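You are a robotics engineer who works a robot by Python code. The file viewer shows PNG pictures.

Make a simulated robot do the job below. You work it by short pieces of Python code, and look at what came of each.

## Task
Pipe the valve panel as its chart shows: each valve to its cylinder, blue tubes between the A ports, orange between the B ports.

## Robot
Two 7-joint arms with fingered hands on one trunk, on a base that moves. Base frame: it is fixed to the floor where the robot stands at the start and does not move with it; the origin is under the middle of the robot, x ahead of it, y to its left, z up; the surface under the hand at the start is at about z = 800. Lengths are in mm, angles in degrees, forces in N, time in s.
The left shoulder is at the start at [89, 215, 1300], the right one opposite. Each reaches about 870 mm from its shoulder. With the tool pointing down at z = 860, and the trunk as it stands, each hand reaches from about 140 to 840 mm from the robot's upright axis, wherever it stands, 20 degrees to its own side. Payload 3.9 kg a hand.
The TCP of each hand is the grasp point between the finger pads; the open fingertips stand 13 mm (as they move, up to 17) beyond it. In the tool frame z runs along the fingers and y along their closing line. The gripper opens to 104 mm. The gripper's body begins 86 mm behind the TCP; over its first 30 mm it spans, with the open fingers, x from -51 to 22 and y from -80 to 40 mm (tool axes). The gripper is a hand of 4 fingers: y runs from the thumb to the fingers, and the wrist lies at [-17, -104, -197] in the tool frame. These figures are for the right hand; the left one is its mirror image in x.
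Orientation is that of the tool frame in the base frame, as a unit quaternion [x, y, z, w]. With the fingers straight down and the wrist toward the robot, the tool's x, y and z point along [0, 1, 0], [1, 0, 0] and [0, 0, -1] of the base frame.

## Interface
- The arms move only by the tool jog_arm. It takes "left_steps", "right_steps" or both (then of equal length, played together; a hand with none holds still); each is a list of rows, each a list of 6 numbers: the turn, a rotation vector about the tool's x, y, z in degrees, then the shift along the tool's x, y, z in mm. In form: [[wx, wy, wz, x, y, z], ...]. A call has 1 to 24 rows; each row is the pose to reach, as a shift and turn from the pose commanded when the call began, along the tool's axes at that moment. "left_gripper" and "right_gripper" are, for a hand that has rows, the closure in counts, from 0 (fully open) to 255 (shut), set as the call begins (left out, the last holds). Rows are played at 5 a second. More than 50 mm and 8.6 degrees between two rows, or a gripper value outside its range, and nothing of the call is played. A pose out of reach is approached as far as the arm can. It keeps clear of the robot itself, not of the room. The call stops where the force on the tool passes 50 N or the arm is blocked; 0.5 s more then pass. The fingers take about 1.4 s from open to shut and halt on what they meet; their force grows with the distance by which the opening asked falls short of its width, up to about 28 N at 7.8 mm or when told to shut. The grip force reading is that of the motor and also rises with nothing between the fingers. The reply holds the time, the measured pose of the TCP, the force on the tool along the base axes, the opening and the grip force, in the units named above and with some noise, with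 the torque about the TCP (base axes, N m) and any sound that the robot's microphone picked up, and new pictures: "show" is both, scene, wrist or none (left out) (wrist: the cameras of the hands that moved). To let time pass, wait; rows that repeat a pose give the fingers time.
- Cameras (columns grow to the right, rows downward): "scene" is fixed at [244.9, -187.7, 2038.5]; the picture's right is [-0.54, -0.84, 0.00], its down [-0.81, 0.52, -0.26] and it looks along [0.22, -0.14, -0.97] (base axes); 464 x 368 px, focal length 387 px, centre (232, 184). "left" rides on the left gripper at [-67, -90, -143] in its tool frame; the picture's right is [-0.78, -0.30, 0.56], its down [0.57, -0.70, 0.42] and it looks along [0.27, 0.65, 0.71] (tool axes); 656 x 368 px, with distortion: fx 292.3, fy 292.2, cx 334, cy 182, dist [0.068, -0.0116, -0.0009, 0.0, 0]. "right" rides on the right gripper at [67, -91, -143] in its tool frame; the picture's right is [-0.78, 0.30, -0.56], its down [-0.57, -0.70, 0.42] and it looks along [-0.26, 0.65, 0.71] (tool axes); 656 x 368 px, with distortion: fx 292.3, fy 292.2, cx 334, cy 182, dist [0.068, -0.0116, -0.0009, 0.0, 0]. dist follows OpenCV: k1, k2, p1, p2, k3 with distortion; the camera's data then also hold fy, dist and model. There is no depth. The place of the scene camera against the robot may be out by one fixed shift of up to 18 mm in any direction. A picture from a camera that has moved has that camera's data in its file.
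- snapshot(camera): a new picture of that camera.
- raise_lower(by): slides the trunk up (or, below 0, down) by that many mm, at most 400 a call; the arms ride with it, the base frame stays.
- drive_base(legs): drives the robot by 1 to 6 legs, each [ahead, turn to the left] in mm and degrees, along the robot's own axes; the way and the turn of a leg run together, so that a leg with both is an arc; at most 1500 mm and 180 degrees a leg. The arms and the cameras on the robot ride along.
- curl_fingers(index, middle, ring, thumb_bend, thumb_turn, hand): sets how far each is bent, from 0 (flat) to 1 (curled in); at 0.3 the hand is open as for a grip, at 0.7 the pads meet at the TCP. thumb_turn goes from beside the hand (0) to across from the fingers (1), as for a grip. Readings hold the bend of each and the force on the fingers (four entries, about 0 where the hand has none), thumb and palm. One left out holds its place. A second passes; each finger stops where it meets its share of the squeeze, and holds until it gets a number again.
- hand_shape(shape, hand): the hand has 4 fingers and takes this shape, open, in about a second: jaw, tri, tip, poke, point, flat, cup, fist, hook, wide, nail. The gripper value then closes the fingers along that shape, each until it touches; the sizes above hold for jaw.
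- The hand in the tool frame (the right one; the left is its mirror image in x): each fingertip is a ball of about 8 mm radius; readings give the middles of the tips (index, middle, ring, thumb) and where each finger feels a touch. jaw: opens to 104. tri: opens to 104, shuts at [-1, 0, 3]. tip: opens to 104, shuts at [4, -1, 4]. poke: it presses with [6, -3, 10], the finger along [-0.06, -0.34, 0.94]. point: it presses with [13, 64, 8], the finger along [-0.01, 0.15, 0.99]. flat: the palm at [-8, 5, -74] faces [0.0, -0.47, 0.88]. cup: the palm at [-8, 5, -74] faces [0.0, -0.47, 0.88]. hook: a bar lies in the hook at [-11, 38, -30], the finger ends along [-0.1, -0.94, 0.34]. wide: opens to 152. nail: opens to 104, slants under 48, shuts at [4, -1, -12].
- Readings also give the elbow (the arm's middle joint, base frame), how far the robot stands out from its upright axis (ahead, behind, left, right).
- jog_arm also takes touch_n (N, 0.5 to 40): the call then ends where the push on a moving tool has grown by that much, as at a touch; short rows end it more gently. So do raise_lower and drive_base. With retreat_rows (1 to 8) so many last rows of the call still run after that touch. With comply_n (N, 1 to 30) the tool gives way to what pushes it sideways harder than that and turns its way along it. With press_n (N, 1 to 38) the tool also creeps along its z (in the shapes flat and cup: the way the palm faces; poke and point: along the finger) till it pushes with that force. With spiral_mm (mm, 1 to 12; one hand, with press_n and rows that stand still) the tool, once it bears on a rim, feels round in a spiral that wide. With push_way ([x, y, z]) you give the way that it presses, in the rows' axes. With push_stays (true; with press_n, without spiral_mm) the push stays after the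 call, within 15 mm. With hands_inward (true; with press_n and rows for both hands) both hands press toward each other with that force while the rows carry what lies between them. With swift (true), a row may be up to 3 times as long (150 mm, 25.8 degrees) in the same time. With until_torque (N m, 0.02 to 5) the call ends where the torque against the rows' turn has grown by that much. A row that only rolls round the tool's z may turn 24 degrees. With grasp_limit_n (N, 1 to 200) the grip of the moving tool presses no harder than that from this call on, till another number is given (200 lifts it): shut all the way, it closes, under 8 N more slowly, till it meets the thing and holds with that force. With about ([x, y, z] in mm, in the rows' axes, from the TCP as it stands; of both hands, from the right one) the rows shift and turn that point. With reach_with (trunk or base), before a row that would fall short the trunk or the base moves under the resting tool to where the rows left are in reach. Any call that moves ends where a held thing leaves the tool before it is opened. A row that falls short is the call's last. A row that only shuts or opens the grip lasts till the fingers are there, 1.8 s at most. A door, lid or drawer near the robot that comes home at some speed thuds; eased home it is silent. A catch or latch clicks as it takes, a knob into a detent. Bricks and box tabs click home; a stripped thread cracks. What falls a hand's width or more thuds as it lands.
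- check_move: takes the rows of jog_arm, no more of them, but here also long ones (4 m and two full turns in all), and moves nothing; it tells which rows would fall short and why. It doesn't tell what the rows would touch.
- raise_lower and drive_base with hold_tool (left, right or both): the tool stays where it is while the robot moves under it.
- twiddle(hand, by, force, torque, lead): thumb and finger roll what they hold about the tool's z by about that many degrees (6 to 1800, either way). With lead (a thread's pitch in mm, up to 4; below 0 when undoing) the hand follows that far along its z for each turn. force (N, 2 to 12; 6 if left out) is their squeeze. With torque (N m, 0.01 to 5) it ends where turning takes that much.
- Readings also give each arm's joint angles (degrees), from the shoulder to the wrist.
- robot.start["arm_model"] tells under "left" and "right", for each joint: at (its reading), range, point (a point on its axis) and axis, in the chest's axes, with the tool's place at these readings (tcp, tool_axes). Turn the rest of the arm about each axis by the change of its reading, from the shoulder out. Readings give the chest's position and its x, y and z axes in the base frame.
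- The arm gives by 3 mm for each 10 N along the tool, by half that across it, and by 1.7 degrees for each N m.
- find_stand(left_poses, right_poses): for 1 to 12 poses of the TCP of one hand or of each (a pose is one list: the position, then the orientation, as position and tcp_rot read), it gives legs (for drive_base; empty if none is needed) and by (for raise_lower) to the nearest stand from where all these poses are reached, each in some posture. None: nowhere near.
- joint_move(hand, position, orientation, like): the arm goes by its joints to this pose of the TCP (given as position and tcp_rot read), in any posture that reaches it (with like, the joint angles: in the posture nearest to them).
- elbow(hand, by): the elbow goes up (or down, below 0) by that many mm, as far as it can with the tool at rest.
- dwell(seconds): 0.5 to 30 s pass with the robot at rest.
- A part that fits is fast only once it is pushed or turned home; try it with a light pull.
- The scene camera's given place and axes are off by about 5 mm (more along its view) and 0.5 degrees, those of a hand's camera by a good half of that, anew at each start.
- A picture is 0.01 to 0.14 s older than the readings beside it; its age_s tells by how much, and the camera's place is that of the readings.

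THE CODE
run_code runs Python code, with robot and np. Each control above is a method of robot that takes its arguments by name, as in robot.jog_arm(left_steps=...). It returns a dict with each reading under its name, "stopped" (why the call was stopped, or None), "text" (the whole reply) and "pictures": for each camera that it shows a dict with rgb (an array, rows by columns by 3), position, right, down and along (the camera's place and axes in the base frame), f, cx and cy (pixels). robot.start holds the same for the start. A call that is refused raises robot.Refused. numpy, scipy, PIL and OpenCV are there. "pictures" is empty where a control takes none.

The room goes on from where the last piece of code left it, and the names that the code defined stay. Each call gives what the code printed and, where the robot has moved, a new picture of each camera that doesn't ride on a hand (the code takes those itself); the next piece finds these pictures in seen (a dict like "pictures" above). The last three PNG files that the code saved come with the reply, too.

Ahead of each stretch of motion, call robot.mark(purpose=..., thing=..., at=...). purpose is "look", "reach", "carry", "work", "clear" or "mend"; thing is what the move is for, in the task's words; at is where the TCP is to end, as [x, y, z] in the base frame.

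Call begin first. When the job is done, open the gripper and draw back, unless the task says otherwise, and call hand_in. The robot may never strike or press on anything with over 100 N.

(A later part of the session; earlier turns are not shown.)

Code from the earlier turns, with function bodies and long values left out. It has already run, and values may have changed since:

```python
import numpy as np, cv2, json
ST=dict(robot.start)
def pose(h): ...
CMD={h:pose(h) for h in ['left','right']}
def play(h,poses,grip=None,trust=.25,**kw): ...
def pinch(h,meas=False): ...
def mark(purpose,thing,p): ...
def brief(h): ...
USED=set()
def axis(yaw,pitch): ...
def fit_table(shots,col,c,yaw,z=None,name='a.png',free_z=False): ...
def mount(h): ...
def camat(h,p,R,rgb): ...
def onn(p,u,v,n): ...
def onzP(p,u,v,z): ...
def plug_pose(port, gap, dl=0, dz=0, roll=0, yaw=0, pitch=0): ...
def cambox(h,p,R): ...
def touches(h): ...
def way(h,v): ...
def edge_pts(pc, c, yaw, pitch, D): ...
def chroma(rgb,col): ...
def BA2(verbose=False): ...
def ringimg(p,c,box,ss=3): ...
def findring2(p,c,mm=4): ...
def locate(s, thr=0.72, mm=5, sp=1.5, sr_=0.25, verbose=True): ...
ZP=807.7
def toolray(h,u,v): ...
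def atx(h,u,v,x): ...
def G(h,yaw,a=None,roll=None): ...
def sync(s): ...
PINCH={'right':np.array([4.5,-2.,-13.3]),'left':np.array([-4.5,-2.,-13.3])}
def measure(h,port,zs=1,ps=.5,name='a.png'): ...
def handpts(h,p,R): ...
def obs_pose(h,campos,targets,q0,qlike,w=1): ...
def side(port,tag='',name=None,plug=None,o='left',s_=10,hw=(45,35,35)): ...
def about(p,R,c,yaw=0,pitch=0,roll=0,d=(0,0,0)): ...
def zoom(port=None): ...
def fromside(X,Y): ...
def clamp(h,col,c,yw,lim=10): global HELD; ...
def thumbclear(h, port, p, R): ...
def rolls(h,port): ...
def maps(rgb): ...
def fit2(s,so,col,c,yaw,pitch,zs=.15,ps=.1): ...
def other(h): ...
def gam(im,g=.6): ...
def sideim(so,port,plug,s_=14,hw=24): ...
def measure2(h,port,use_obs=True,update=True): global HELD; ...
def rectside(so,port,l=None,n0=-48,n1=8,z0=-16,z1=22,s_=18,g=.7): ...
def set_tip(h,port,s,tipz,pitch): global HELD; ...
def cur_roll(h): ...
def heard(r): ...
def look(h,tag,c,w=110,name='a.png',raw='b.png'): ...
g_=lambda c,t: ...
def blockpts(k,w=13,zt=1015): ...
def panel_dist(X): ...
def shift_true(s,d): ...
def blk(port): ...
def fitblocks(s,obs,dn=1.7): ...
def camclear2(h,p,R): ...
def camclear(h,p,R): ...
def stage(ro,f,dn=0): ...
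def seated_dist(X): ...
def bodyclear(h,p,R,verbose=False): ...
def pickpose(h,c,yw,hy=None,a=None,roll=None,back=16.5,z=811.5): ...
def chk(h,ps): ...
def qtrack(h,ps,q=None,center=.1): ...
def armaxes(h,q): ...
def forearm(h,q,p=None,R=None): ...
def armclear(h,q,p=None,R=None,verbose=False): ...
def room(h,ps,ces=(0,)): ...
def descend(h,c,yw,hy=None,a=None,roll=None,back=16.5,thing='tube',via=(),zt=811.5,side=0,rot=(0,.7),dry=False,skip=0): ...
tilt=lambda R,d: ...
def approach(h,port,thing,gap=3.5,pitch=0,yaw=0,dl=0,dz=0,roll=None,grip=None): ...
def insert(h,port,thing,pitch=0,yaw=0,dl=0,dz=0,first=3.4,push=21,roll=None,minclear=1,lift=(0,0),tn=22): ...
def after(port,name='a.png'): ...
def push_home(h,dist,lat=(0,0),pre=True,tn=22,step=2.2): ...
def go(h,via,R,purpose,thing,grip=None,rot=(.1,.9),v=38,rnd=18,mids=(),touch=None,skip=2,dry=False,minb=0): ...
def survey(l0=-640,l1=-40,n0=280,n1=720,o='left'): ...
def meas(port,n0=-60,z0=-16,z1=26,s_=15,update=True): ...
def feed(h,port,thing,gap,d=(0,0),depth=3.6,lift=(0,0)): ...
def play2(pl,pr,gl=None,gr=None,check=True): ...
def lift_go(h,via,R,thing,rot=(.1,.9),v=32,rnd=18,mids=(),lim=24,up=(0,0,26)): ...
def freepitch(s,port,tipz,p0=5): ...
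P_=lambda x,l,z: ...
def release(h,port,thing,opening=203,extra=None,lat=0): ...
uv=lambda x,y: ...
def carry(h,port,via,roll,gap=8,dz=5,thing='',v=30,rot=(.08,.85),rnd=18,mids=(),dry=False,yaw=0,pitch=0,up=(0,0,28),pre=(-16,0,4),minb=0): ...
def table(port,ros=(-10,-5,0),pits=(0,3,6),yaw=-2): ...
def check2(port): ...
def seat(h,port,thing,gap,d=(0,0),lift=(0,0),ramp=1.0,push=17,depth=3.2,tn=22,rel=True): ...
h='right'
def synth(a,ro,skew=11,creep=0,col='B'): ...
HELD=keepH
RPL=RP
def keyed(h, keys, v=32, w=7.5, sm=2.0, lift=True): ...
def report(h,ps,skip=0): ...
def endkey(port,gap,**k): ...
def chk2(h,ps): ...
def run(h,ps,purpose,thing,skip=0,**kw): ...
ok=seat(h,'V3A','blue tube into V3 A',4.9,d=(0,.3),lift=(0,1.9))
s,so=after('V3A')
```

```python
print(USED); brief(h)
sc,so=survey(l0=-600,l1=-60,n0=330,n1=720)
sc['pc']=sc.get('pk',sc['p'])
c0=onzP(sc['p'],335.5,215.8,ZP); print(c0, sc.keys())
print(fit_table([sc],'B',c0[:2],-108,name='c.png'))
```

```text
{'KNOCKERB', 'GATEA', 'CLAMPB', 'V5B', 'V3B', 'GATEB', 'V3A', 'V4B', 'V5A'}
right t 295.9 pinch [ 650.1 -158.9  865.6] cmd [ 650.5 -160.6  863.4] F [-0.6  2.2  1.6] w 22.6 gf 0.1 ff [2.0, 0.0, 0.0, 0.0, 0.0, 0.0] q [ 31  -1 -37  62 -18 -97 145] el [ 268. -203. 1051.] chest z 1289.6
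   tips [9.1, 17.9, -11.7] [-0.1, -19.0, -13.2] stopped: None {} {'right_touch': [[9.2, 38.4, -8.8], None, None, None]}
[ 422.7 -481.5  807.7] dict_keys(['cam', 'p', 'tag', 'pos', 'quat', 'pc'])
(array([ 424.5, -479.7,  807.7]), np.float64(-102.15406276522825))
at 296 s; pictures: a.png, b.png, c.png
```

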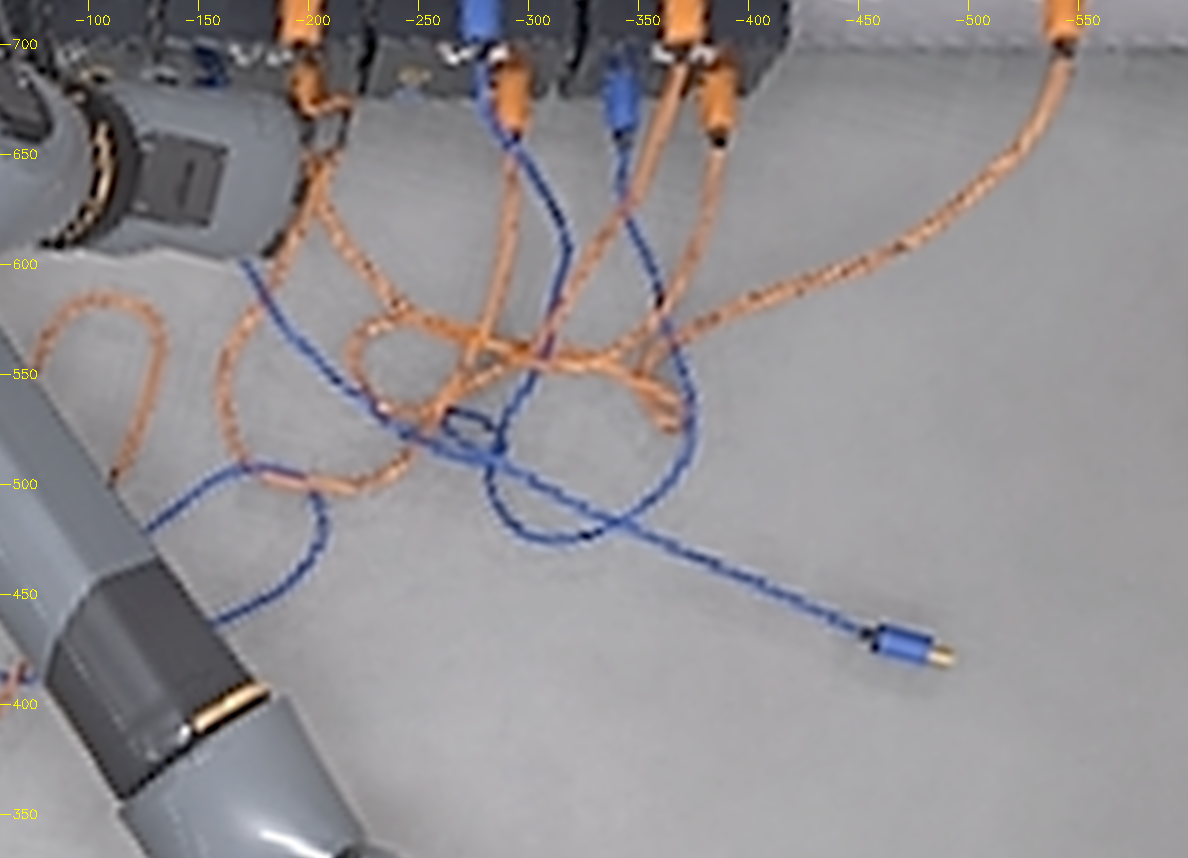

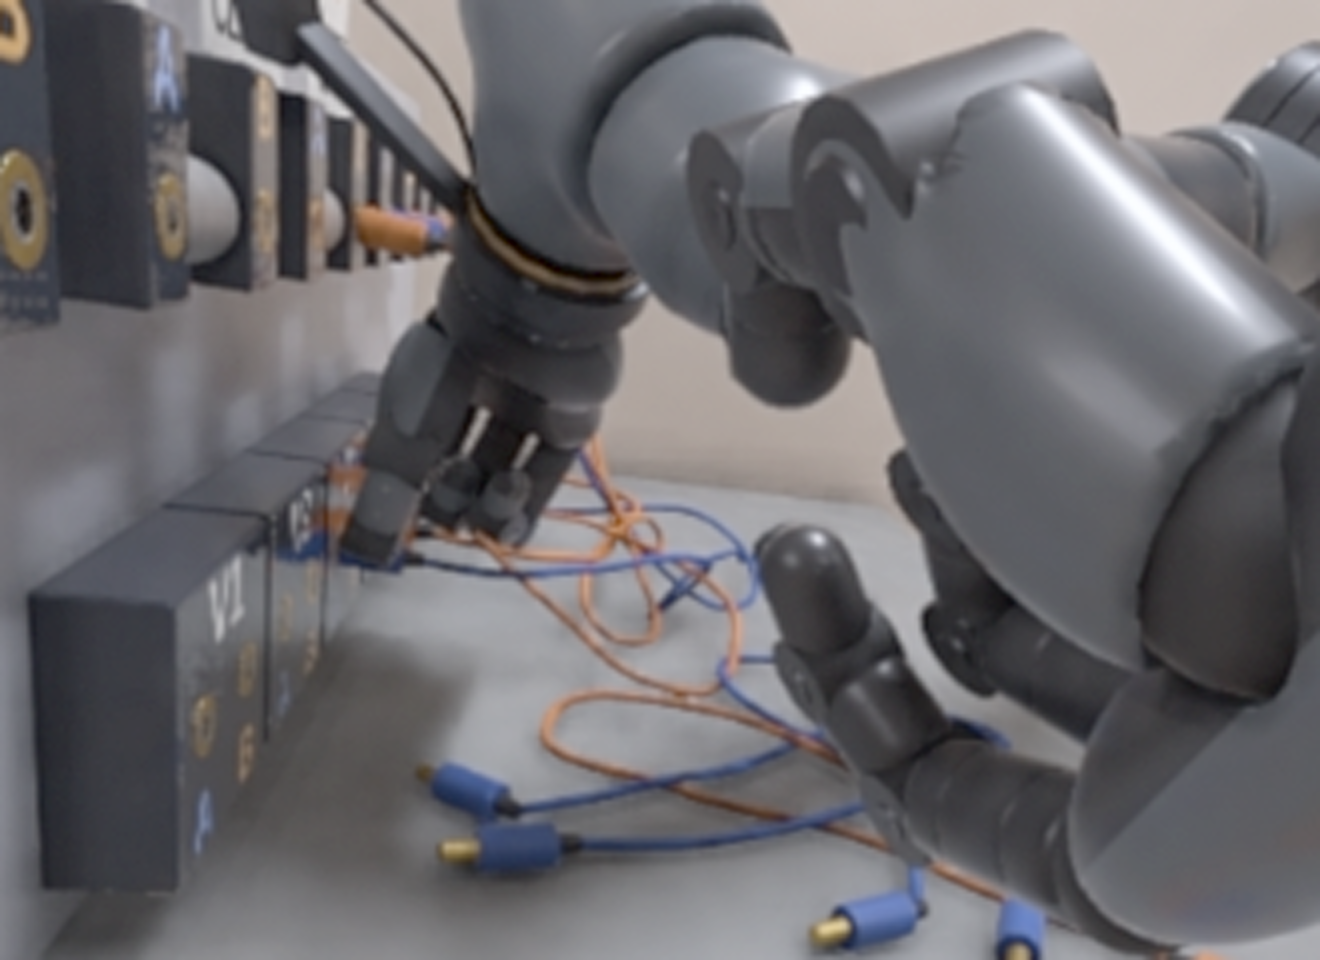

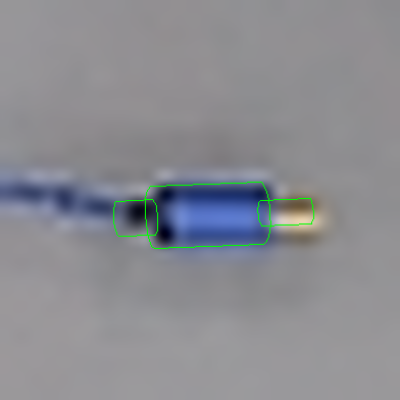

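```python
cB,yB=np.array([423.5,-481,ZP]),-105
for hy in(-108,-112,-116):
    x=pickpose(h,cB,yB,hy,27,11); g_p=x[0]+x[1]@PINCH[h]
    g=pinch(h); R0=CMD[h][1]
    keys=[(g+[-12,3,16],R0),([590,-140,900],G(h,-13,29,5)),([510,-175,935],G(h,-16,33,8)),([490,-370,920],G(h,-45,30,11)),(g_p+[15,-5,70],G(h,hy+12,27,11)),(g_p+[0,0,40],x[1])]
    ps=keyed(h,keys,v=44,w=8); print(hy,qtrack(h,ps,center=0)[-1].round(),end=' '); report(h,ps,2)
```

```text
-108 [  33.  -16.   51.   69.  -62. -103.  171.    8.] 19 rows right hand would fall short: row 19, 20 (row 19: the arm would meet the robot's body; short by 7.0 mm and 3.0 degrees; another posture of the arm reaches the last pose; with reach_with the r | cam 12 arm 45 body 53 j6 -114 j2 -16
-112 [  40.  -17.   63.   67.  -69. -100.  171.   14.] 19 rows right hand would fall short: row 18, 19, 20 (row 18: the arm would meet the robot's body; short by 8.0 mm and 3.0 degrees; another posture of the arm reaches the last pose; with reach_with t | cam 12 arm 39 body 53 j6 -114 j2 -17
-116 [ 47. -17.  74.  65. -75. -98. 171.  22.] 20 rows right hand would fall short: row 19, 20, 21 (row 19: the arm would meet the robot's body; short by 16.0 mm and 6.0 degrees; another posture of the arm reaches the last pose; with reach_with  | cam 13 arm 34 body 53 j6 -114 j2 -17
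at 296 s; pictures: scene
```

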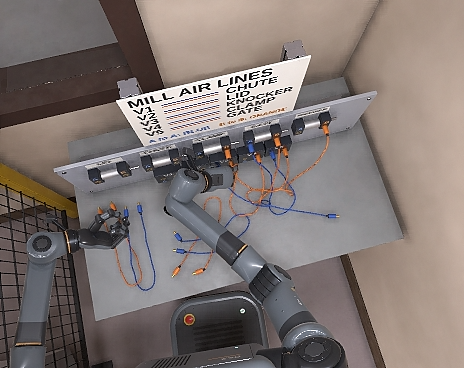

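```python
hy=-102
x=pickpose(h,cB,yB,hy,26.5,11); g_p=x[0]+x[1]@PINCH[h]
keys=[(g+[-12,3,16],R0),([590,-140,900],G(h,-13,29,5)),([512,-175,935],G(h,-16,34,8)),([492,-370,920],G(h,-45,31,11)),(g_p+[15,-5,70],G(h,hy+12,27,11)),(g_p+[0,0,40],x[1])]
ps=keyed(h,keys,v=44,w=8)
r=run(h,ps,'reach','blue tube of V3 A, free plug',skip=2,grip=196)
if r:
    s=look(h,'B5a',[430,-470],w=90,name='b.png',raw=None)
    cB,yB=fit_table([s],'B',cB,yB); print(cB,yB)
```

```text
18 rows every row is in reach | cam 12 arm 55 body 53 j6 -114 j2 -12
right t 300.1 pinch [ 429.3 -464.9  851. ] cmd [ 427.8 -465.1  851.5] F [ 0.3 -0.5  0. ] w 25.1 gf 0.0 ff [0.1, 0.0, 0.0, 0.0, 0.0, 0.0] q [  22  -10   31   74  -46 -110  173] el [ 234. -194. 1030.] chest z 1289.2
   tips [9.2, 18.9, -12.0] [0.3, -21.1, -12.4] stopped: None {} {}
locate [0. 0. 0. 0. 0. 0.] {}
[ 419.47 -487.09  807.7 ] -105.43759778444668
at 300 s; pictures: scene, b.png, a.png
```

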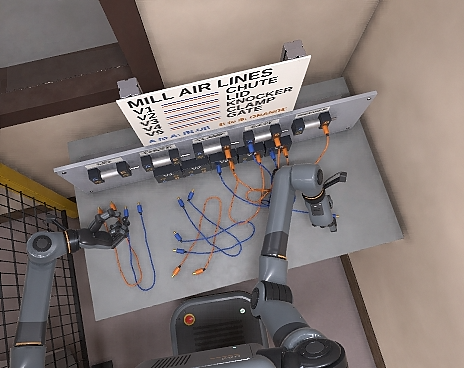

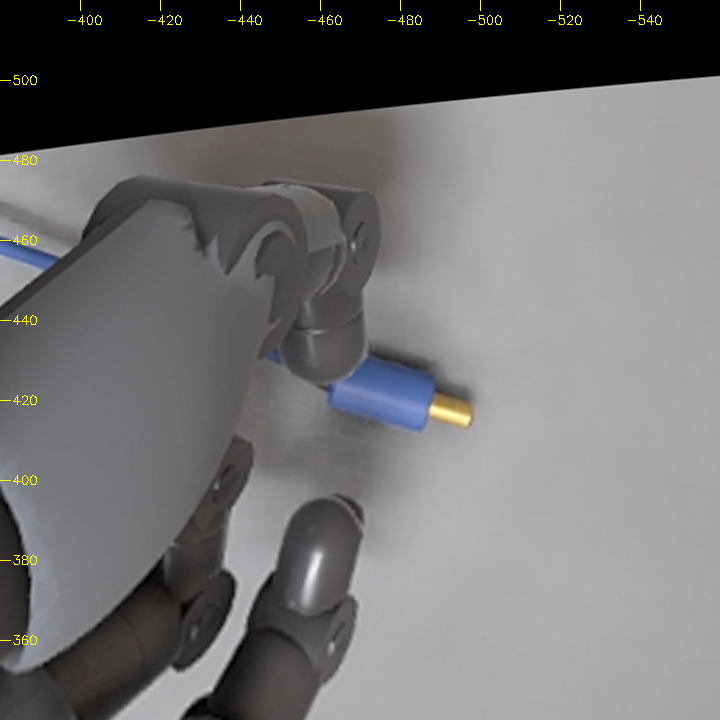

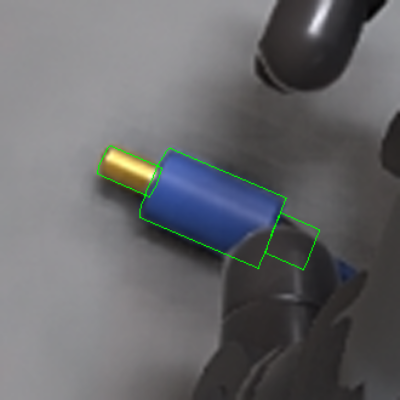

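```python
ok=descend(h,cB,yB,hy=-104,a=27,roll=11,back=15.2,thing='blue tube of V3 A, free plug')
if ok:
    s=clamp(h,'B',None,None,lim=23)
    for t in ST['right_touch']:
        if t: print((HELD['A'].T@(np.array(t)-HELD['c'])).round(1))
    table('KNOCKERA',ros=(-5,0,5,10),pits=(0,-6))
```

```text
right hand would fall short: row 3, 4, 5, 6, 7, 8, 9 (row 3: the arm would meet the robot's body; short by 7.0 mm and 0.0 degrees; another posture of  arm [58 57 58 58 59 59 60 60] body [53, 53, 53, 53, 53, 53, 53, 53]
NOT MOVED
at 300 s; pictures: scene
```

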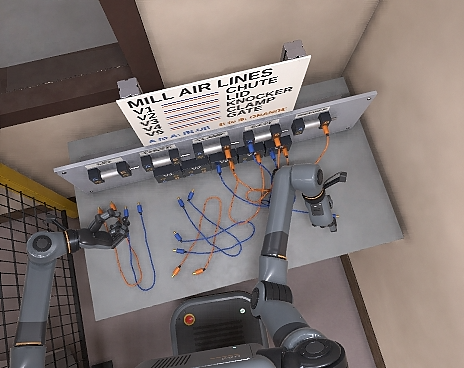

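```python
for hy,a,ro in((-102,27,11),(-102,26,10),(-100,27,10),(-100,26,11),(-98,27,11),(-103,26,8)):
    print(hy,a,ro,end=' '); descend(h,cB,yB,hy=hy,a=a,roll=ro,back=15.2,dry=True)
```

```text
-102 27 11 right hand would fall short: row 7, 8, 9 (row 7: the arm would meet the robot's body; short by 4.0 mm and 0.0 degrees; another posture of the arm reac arm [59 60 61 61 61 61 61 61] body [53, 53, 53, 53, 53, 53, 53, 53]
NOT MOVED
-102 26 10 every row is in reach arm [59 59 60 61 61 61 61 61] body [53, 53, 53, 53, 53, 53, 53, 53]
NOT MOVED
-100 27 10 every row is in reach arm [59 61 61 61 61 61 61 61] body [53, 53, 53, 53, 53, 53, 53, 53]
NOT MOVED
-100 26 11 every row is in reach arm [59 61 61 61 61 61 61 61] body [53, 53, 53, 53, 53, 53, 53, 53]
NOT MOVED
-98 27 11 every row is in reach arm [60 61 61 61 61 61 61 61] body [53, 53, 53, 53, 53, 53, 53, 53]
NOT MOVED
-103 26 8 every row is in reach arm [58 54 54 54 55 56 56 57] body [53, 53, 53, 53, 53, 53, 53, 53]
NOT MOVED
at 300 s; pictures: scene
```

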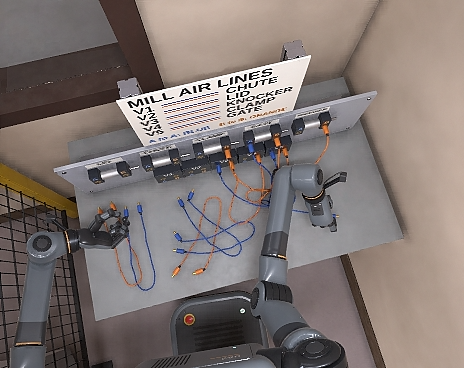

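```python
ok=descend(h,cB,yB,hy=-100,a=26.5,roll=10,back=15.0,thing='blue tube of V3 A, free plug')
if ok:
    s=clamp(h,'B',None,None,lim=23)
    for t in ST['right_touch']:
        if t: print((HELD['A'].T@(np.array(t)-HELD['c'])).round(1))
    for ro in(-10,-5,0,5,10):
        for pit in(0,-6): print(ro,pit,end=' '); bodyclear(h,*plug_pose('KNOCKERA',-13.5,roll=ro,yaw=-2,pitch=pit),True)
```

```text
every row is in reach arm [59 61 61 61 61 61 61 61] body [53, 53, 53, 53, 53, 53, 53, 53]
STOP/short: stopped in row 4 (right hand): the force on the tool changed by as much as was asked; the commanded pose now lies on the row's line, as far along as the tool got [-0.1  0.6  2.6]
right t 302.6 pinch [ 423.4 -472.2  811.7] cmd [ 423.4 -472.2  811.7] F [ 0.4 -0.5  1. ] w 25.2 gf 0.1 ff [0.8, 0.1, 0.0, 0.0, 0.0, 0.0] q [  24  -11   37   67  -50 -102  172] el [ 236. -193. 1033.] chest z 1289.0
   tips [9.2, 18.9, -12.0] [0.3, -21.1, -12.4] stopped: stopped in row 4 (right hand): the force on the tool changed by as much as was asked; the commanded pose now lies on the row's line, as far along as the tool got {'stopped in row 4 (right hand)': "the force on the tool changed by as much as was asked; the commanded pose now lies on the row's line, as far along as the tool got"} {'right_touch': [[3.7, 23.0, -5.0], None, None, None]}
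right t 304.6 pinch [ 424.4 -472.5  810.4] cmd [ 424.4 -472.5  810.4] F [0.1 0.3 1.9] w 6.6 gf 22.9 ff [19.6, 0.1, 0.1, 0.0, 19.7, 0.1] q [  24  -10   37   66  -50 -102  173] el [ 239. -196. 1034.] chest z 1289.0
   tips [8.2, 7.8, -12.1] [-1.9, -13.9, -13.8] stopped: None {} {'right_touch': [[7.3, 3.3, -8.0], None, None, [1.4, -8.6, -10.0]]}
locate [0. 0. 0. 0. 0. 0.] {}
held: pinch z 810.4 c [13.24 -6.93 -5.06] d [ 0.81 -0.36  0.47] pinch in plug axes [-12.67  -0.93   2.66]
[-9.8 -7.  -1.7]
[-11.3   6.3  -0.5]
-10 0 plugs thM 21 | panel thM 0 | bench rPIP 170 | cam-plugs 136 cam-panel 8 wrist [ 594. -275. 1130.]
-10 -6 plugs thM 22 | panel thM -3 | bench thD 173 | cam-plugs 137 cam-panel -10 wrist [ 611. -276. 1137.]
-5 0 plugs thIP 26 | panel thD 2 | bench rPIP 169 | cam-plugs 142 cam-panel 8 wrist [ 594. -289. 1141.]
-5 -6 plugs thIP 26 | panel thM -0 | bench thD 175 | cam-plugs 143 cam-panel -10 wrist [ 611. -290. 1148.]
0 0 plugs iPIP 26 | panel thD 1 | bench rPIP 168 | cam-plugs 149 cam-panel 9 wrist [ 593. -304. 1151.]
0 -6 plugs iPIP 27 | panel thD 1 | bench rPIP 174 | cam-plugs 149 cam-panel -10 wrist [ 612. -304. 1158.]
5 0 plugs iPIP 23 | panel thD 1 | bench rPIP 167 | cam-plugs 155 cam-panel 9 wrist [ 593. -319. 1159.]
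5 -6 plugs iPIP 24 | panel thD 0 | bench rPIP 173 | cam-plugs 155 cam-panel -10 wrist [ 612. -320. 1166.]
10 0 plugs iPIP 21 | panel thD 1 | bench rPIP 166 | cam-plugs 161 cam-panel 10 wrist [ 592. -335. 1166.]
10 -6 plugs iPIP 22 | panel thD -0 | bench rPIP 172 | cam-plugs 161 cam-panel -10 wrist [ 612. -336. 1173.]
at 305 s; pictures: scene, a.png
```

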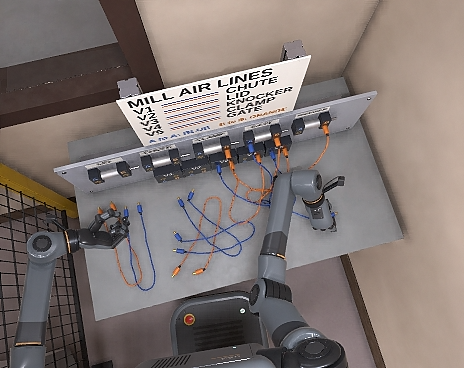

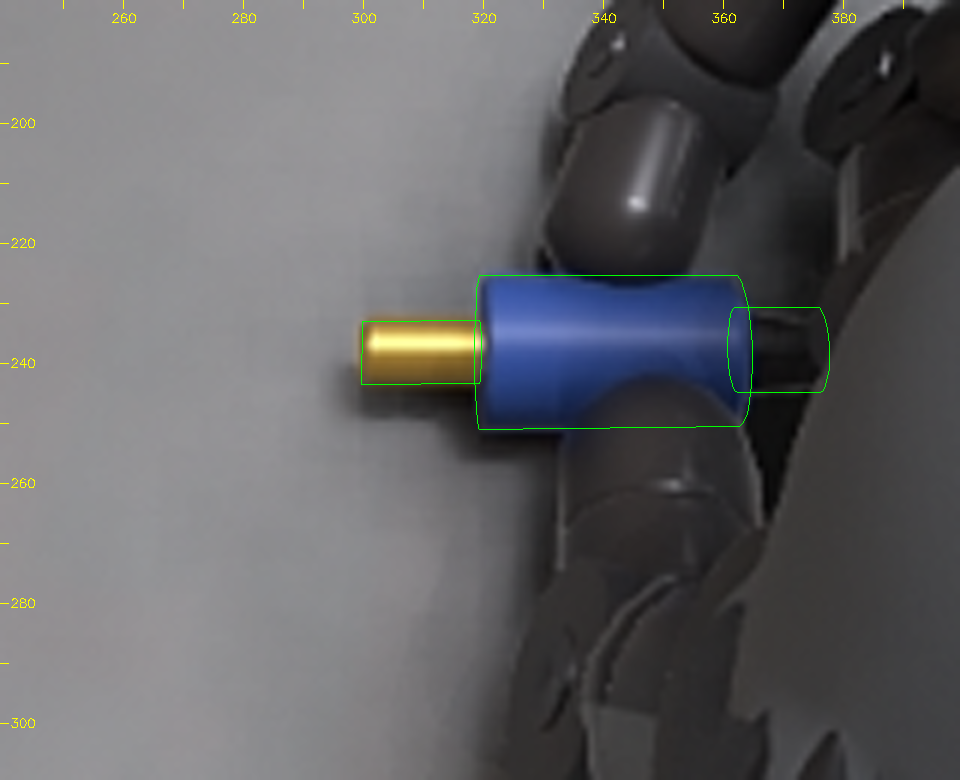

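```python
p,R=CMD[h]; A=R@HELD['A']; d=A[:,0].copy(); d[2]=0; print(np.degrees(np.arctan2(d[1],d[0])))
mark('mend','blue tube of V3 A, free plug',p-5*d)
r=play(h,[(p+[0,0,1],R),(p+[0,0,1.5],R),(p+[0,0,1.5]-2.5*d,R),(p+[0,0,1.5]-5*d,R)],grip=208,trust=0); brief(h)
s=look(h,'B5a',[430,-470],w=90,name=None,raw=None)
c0=p+R@HELD['c']; cB,yB=fit_table([s],'B',c0,np.degrees(np.arctan2(d[1],d[0]))); print(cB,yB, axis(yB,0).T@(pinch(h,True)-cB))
```

```text
-78.85129420567374
right t 305.9 pinch [ 423.5 -468.2  810.8] cmd [ 423.5 -467.6  811.9] F [ 0.7 -0.1  2.2] w 21.8 gf 0.0 ff [1.7, 0.1, 0.0, 0.0, 0.1, 0.0] q [  23  -11   37   67  -50 -102  173] el [ 237. -190. 1034.] chest z 1289.0
   tips [8.8, 17.2, -11.7] [0.3, -19.6, -13.0] stopped: None {} {'right_touch': [[4.3, 20.9, -5.0], None, None, None]}
locate [0. 0. 0. 0. 0. 0.] {}
[ 423.96 -486.13  807.7 ] -83.94120178542211 [-17.84   1.44   3.06]
at 306 s; pictures: scene, a.png
```

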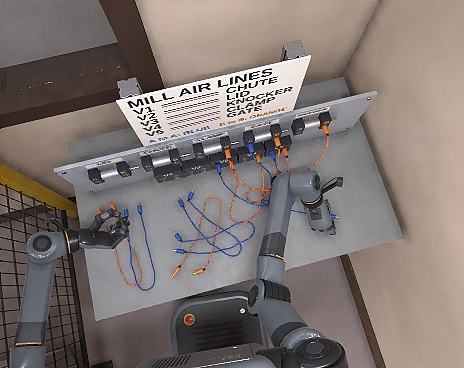

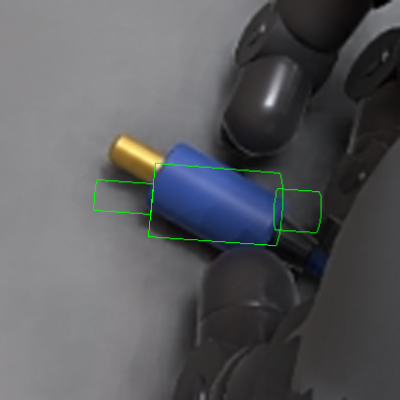

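```python
cB,yB=fit_table([s],'B',[418,-485],-110); print(cB,yB, axis(yB,0).T@(pinch(h,True)-cB))
pt,Rt=pose(h)
for t in ([8.8,17.2,-11.7],[0.3,-19.6,-13.0]): print(axis(yB,0).T@(pt+Rt@np.array(t)-cB))
```

```text
[ 418.14 -484.87  807.7 ] -108.68455861163694 [-17.46  -0.25   3.06]
[-10.14 -18.35   0.2 ]
[-23.68  16.72   4.  ]
at 306 s; pictures: a.png
```

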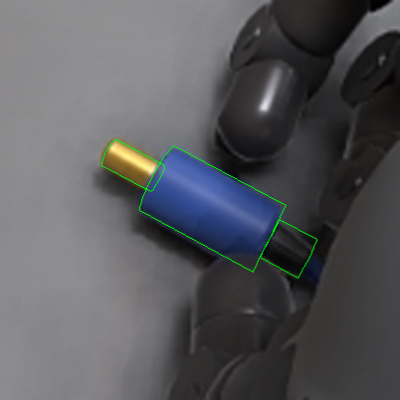

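```python
mark('reach','blue tube of V3 A, free plug',CMD[h][0])
s=clamp(h,'B',None,None,lim=23)
for t in ST['right_touch']:
    if t: print((HELD['A'].T@(np.array(t)-HELD['c'])).round(1))
for ro in(-5,5,15,25,35):
    for pit in(0,-6): print(ro,pit,end=' '); bodyclear(h,*plug_pose('KNOCKERA',-13.5,roll=ro,yaw=-2,pitch=pit),True)
```

```text
right t 307.9 pinch [ 423.5 -467.9  810.6] cmd [ 423.5 -467.9  810.6] F [ 0.1 -0.5  3.9] w 8.3 gf 22.6 ff [14.8, 0.0, 0.0, 0.1, 15.4, 0.1] q [  23  -11   37   67  -50 -102  173] el [ 231. -189. 1034.] chest z 1289.0
   tips [7.8, 8.6, -12.3] [-0.5, -12.5, -13.9] stopped: None {} {'right_touch': [[5.5, 4.5, -8.9], None, None, [1.9, -7.8, -9.0]]}
locate [0. 0. 0. 0. 0. 0.] {}
held: pinch z 810.6 c [19.51 -5.77 -2.  ] d [ 0.86 -0.23  0.46] pinch in plug axes [-18.95   0.08   2.86]
[-17.5  -6.2  -1.7]
[-17.9   6.6  -1.1]
-5 0 plugs thIP 24 | panel thD 10 | bench rPIP 170 | cam-plugs 142 cam-panel 24 wrist [ 573. -297. 1142.]
-5 -6 plugs thIP 25 | panel thM 9 | bench thD 176 | cam-plugs 142 cam-panel 5 wrist [ 591. -298. 1151.]
5 0 plugs iPIP 22 | panel thD 10 | bench rPIP 166 | cam-plugs 154 cam-panel 25 wrist [ 572. -328. 1159.]
5 -6 plugs iPIP 23 | panel thD 9 | bench rPIP 173 | cam-plugs 154 cam-panel 5 wrist [ 592. -328. 1168.]
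15 0 plugs iPIP 18 | panel thD 9 | bench rPIP 163 | cam-plugs 166 cam-panel 26 wrist [ 571. -360. 1170.]
15 -6 plugs iPIP 19 | panel thD 8 | bench rPIP 170 | cam-plugs 166 cam-panel 6 wrist [ 592. -361. 1179.]
25 0 plugs iP 14 | panel thIP 8 | bench rPIP 160 | cam-plugs 173 cam-panel 33 wrist [ 570. -394. 1175.]
25 -6 plugs iP 16 | panel thIP 6 | bench mPIP 166 | cam-plugs 173 cam-panel 19 wrist [ 591. -395. 1184.]
35 0 plugs iP 11 | panel thIP 7 | bench iPIP 155 | cam-plugs 160 cam-panel 58 wrist [ 569. -429. 1174.]
35 -6 plugs iP 11 | panel thIP 4 | bench iPIP 159 | cam-plugs 160 cam-panel 51 wrist [ 590. -430. 1183.]
at 308 s; pictures: scene, a.png
```

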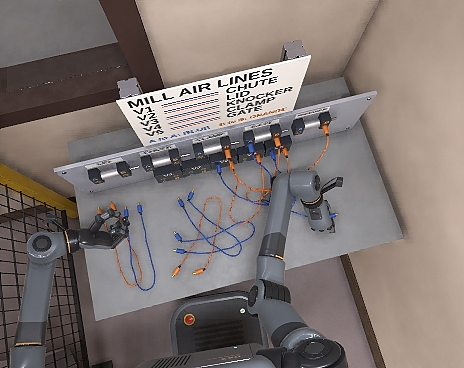

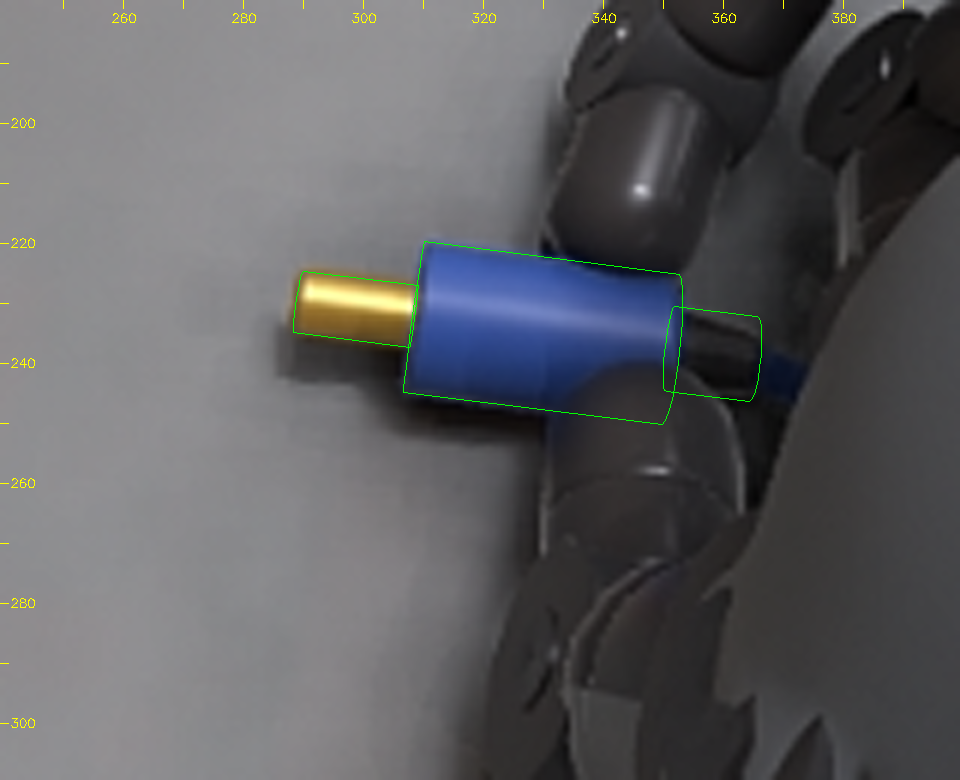

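```python
g=pinch(h); R0=CMD[h][1]; E=endkey('KNOCKERA',24,dz=14,roll=5,yaw=-2,pitch=-3)
for y1,d in((-65,[45,-8,55]),(-70,[45,-10,50]),(-72,[50,-15,50])):
    keys=[(g+[0,0,14],R0),(g+d,RPL(y1,2,2)),([535,-445,950],RPL(-25,3,5)),([580,-415,990],RPL(-5,0,5)),E]
    ps=keyed(h,keys,v=30)
    if report(h,ps): break
r=run(h,ps,'carry','blue tube to KNOCKER A',grip=255,grasp_limit_n=24)
if r and not r['stopped']:
    s,so=meas('KNOCKERA',n0=-80,z0=-10,z1=40,s_=11)
```

```text
15 rows every row is in reach | cam 52 arm 61 body 43 j6 -102 j2 -14
15 rows every row is in reach | cam 52 arm 61 body 43 j6 -102 j2 -14
right t 311.4 pinch [ 614.3 -407.5  995.6] cmd [ 612.3 -408.4  996.9] F [0.3 0.1 0.8] w 6.5 gf 10.6 ff [9.2, 0.1, 0.0, 0.0, 8.8, 0.0] q [  21   14   -4   94  -14 -103  112] el [ 232. -295. 1040.] chest z 1291.4
   tips [8.0, 9.8, -12.2] [-1.0, -13.6, -13.2] stopped: None {} {'right_touch': [[4.8, 4.2, -7.6], None, None, [1.8, -8.5, -8.7]]}
locate [0. 0. 0. 0. 0. 0.] {}
obs [-0.01 -0.43  2.81  0.19 -0.   -0.26] 8
slip [0.31 0.44 1.25] -1.4 0.6 | yaw -3.4 pitch -2.4 tip-port [-23.65   1.01  16.61]
at 311 s; pictures: scene, a.png, b.png
```

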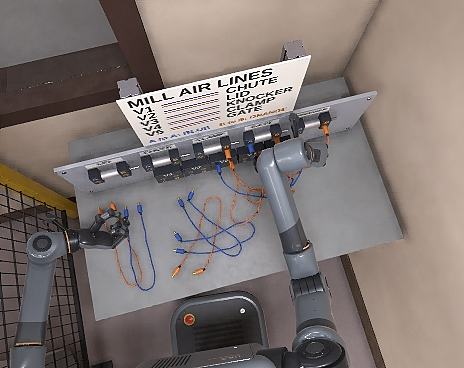

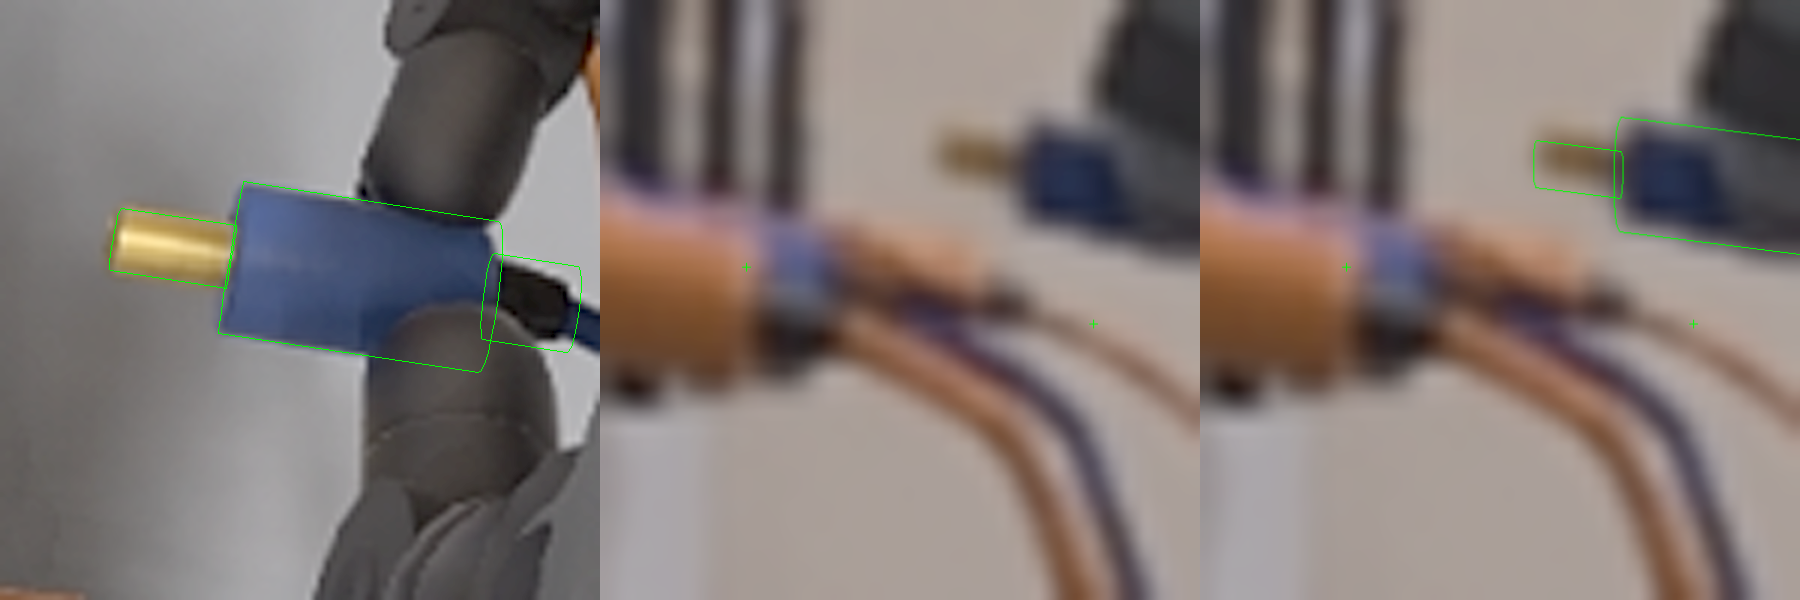

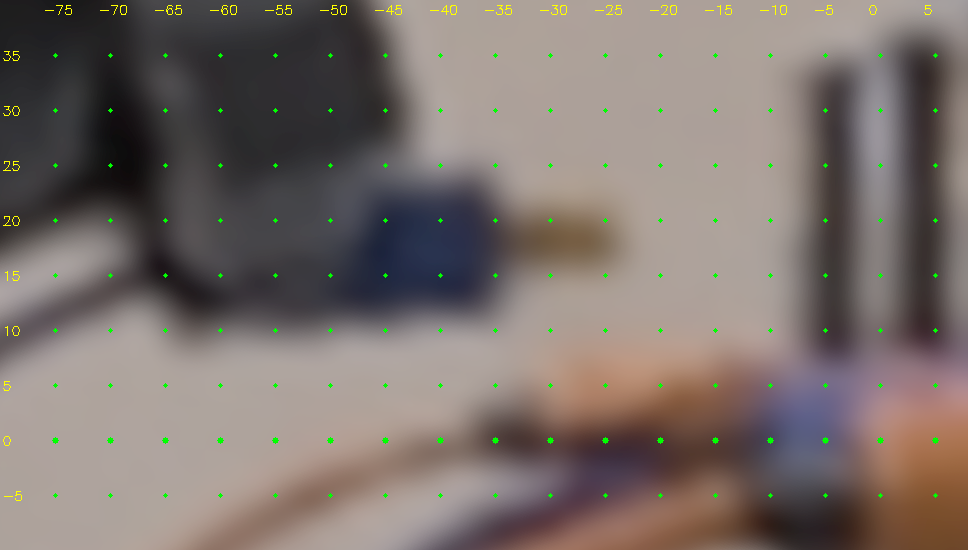

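```python
pi=freepitch(s,'KNOCKERA',17.7,3)
set_tip(h,'KNOCKERA',s,17.7,3.5)
for ro in(5,10,15): print(ro,end=' '); bodyclear(h,*plug_pose('KNOCKERA',-13.5,roll=ro,yaw=-2,pitch=1),True)
approach(h,'KNOCKERA','blue tube to KNOCKER A',gap=5,pitch=1,yaw=-2.5,dl=-.2,dz=-.3,roll=8)
s,so=check2('KNOCKERA')
```

```text
free pitch -1.5 yaw -3.1 tip [-23.56   1.3   17.67]
tip-port [-23.36   1.24  17.7 ] yaw -2.3 pitch 3.5 pinch in plug axes [-19.2  -0.4   3.9] d [ 0.9  -0.25  0.36]
5 plugs iPIP 22 | panel thD 9 | bench rPIP 172 | cam-plugs 153 cam-panel 7 wrist [ 589. -329. 1166.]
10 plugs iPIP 19 | panel thD 9 | bench rPIP 170 | cam-plugs 159 cam-panel 8 wrist [ 588. -346. 1172.]
15 plugs iPIP 17 | panel thIP 9 | bench rPIP 168 | cam-plugs 165 cam-panel 9 wrist [ 588. -363. 1177.]
right t 312.7 pinch [ 631.1 -409.4  977.9] cmd [ 630.8 -409.8  980.1] F [-0.2 -0.1 -0.4] w 6.5 gf 10.6 ff [9.3, 0.1, 0.0, 0.0, 8.9, 0.0] q [  25   13   -2   87  -11 -102  111] el [ 248. -295. 1049.] chest z 1291.4
   tips [8.0, 9.8, -12.2] [-1.0, -13.6, -13.2] stopped: None {} {'right_touch': [[4.9, 3.6, -7.7], None, None, [1.0, -8.2, -8.7]]}
locate [0. 0. 0. 0. 0. 0.] {}
obs [ 0.45 -0.41  2.68  0.2   0.05 -0.24] 8
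slip [-0.02 -0.03 -0.35] -0.3 -0.5 | yaw -2.8 pitch 0.5 tip-port [-5.02 -0.07 -0.84]
free pitch -3.9 yaw -3.5 tip [-5.21  0.15 -0.03]
at 313 s; pictures: scene, a.png, b.png, c.png
```

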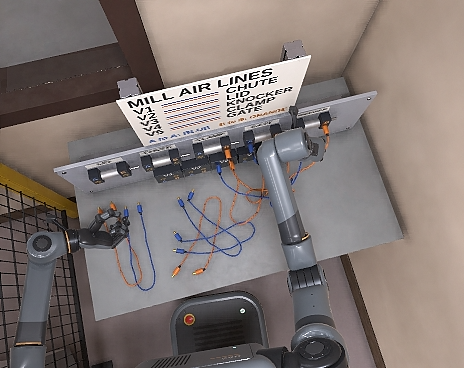

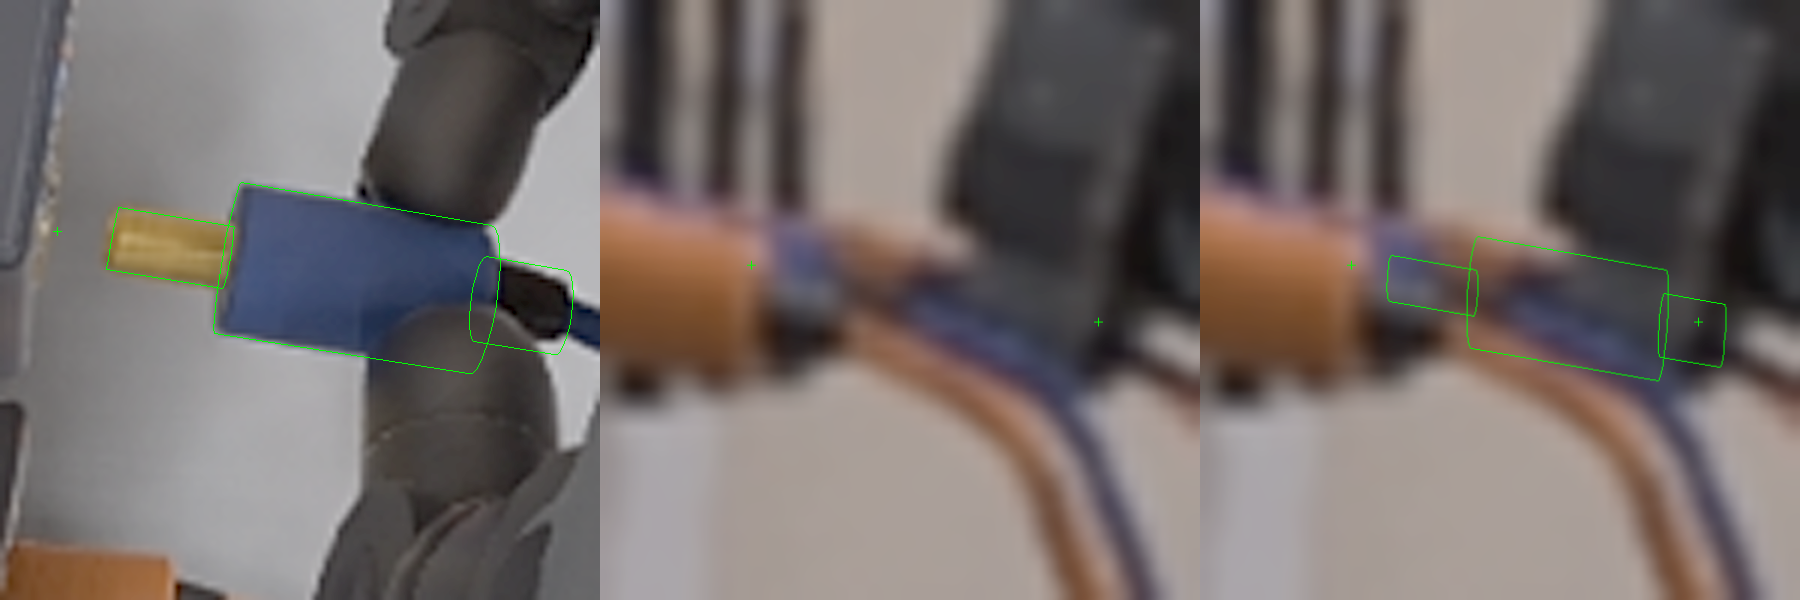

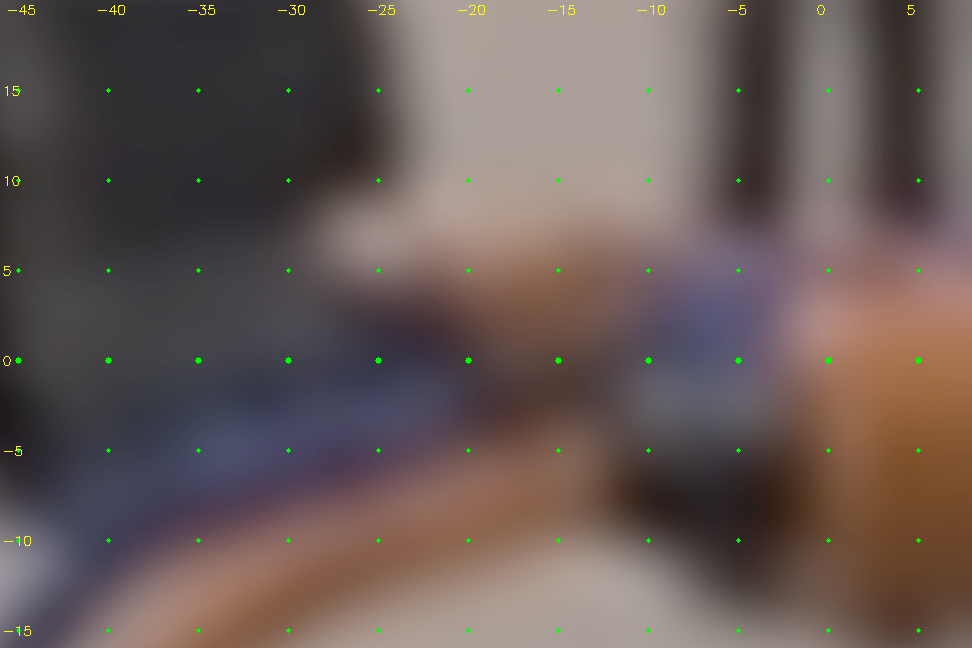

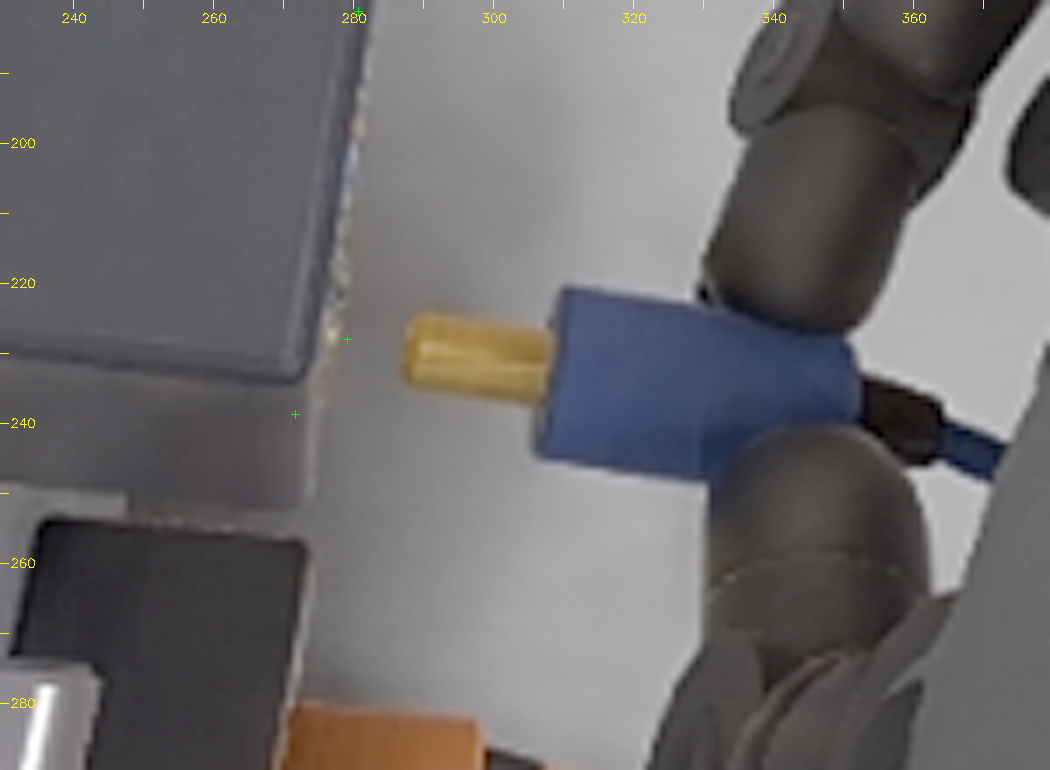

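```python
ok=seat(h,'KNOCKERA','blue tube into KNOCKER A',5.1,d=(-.2,.4),lift=(0,1.2)); print(ok)
s,so=after('KNOCKERA')
```

```text
fed F [-3.5 -0.1  0. ] None
right t 316.5 pinch [ 649.6 -410.6  979.3] cmd [ 656.1 -409.   981.7] F [-14.5  -2.2  -1. ] w 4.6 gf 24.1 ff [22.8, 0.0, 0.1, 0.0, 20.9, 0.1] q [  29   13   -2   81  -10 -101  112] el [ 270. -290. 1062.] chest z 1289.8
   tips [8.6, 10.2, -11.5] [-5.2, -10.9, -14.6] stopped: None {} {'right_touch': [[3.8, 4.6, -6.5], None, None, [-2.2, -5.6, -8.8]]}
HEARD None moved [10.4 -0.7 -1.1] torque [ 18. -89. -30.]
False
at 317 s; pictures: scene, a.png
```

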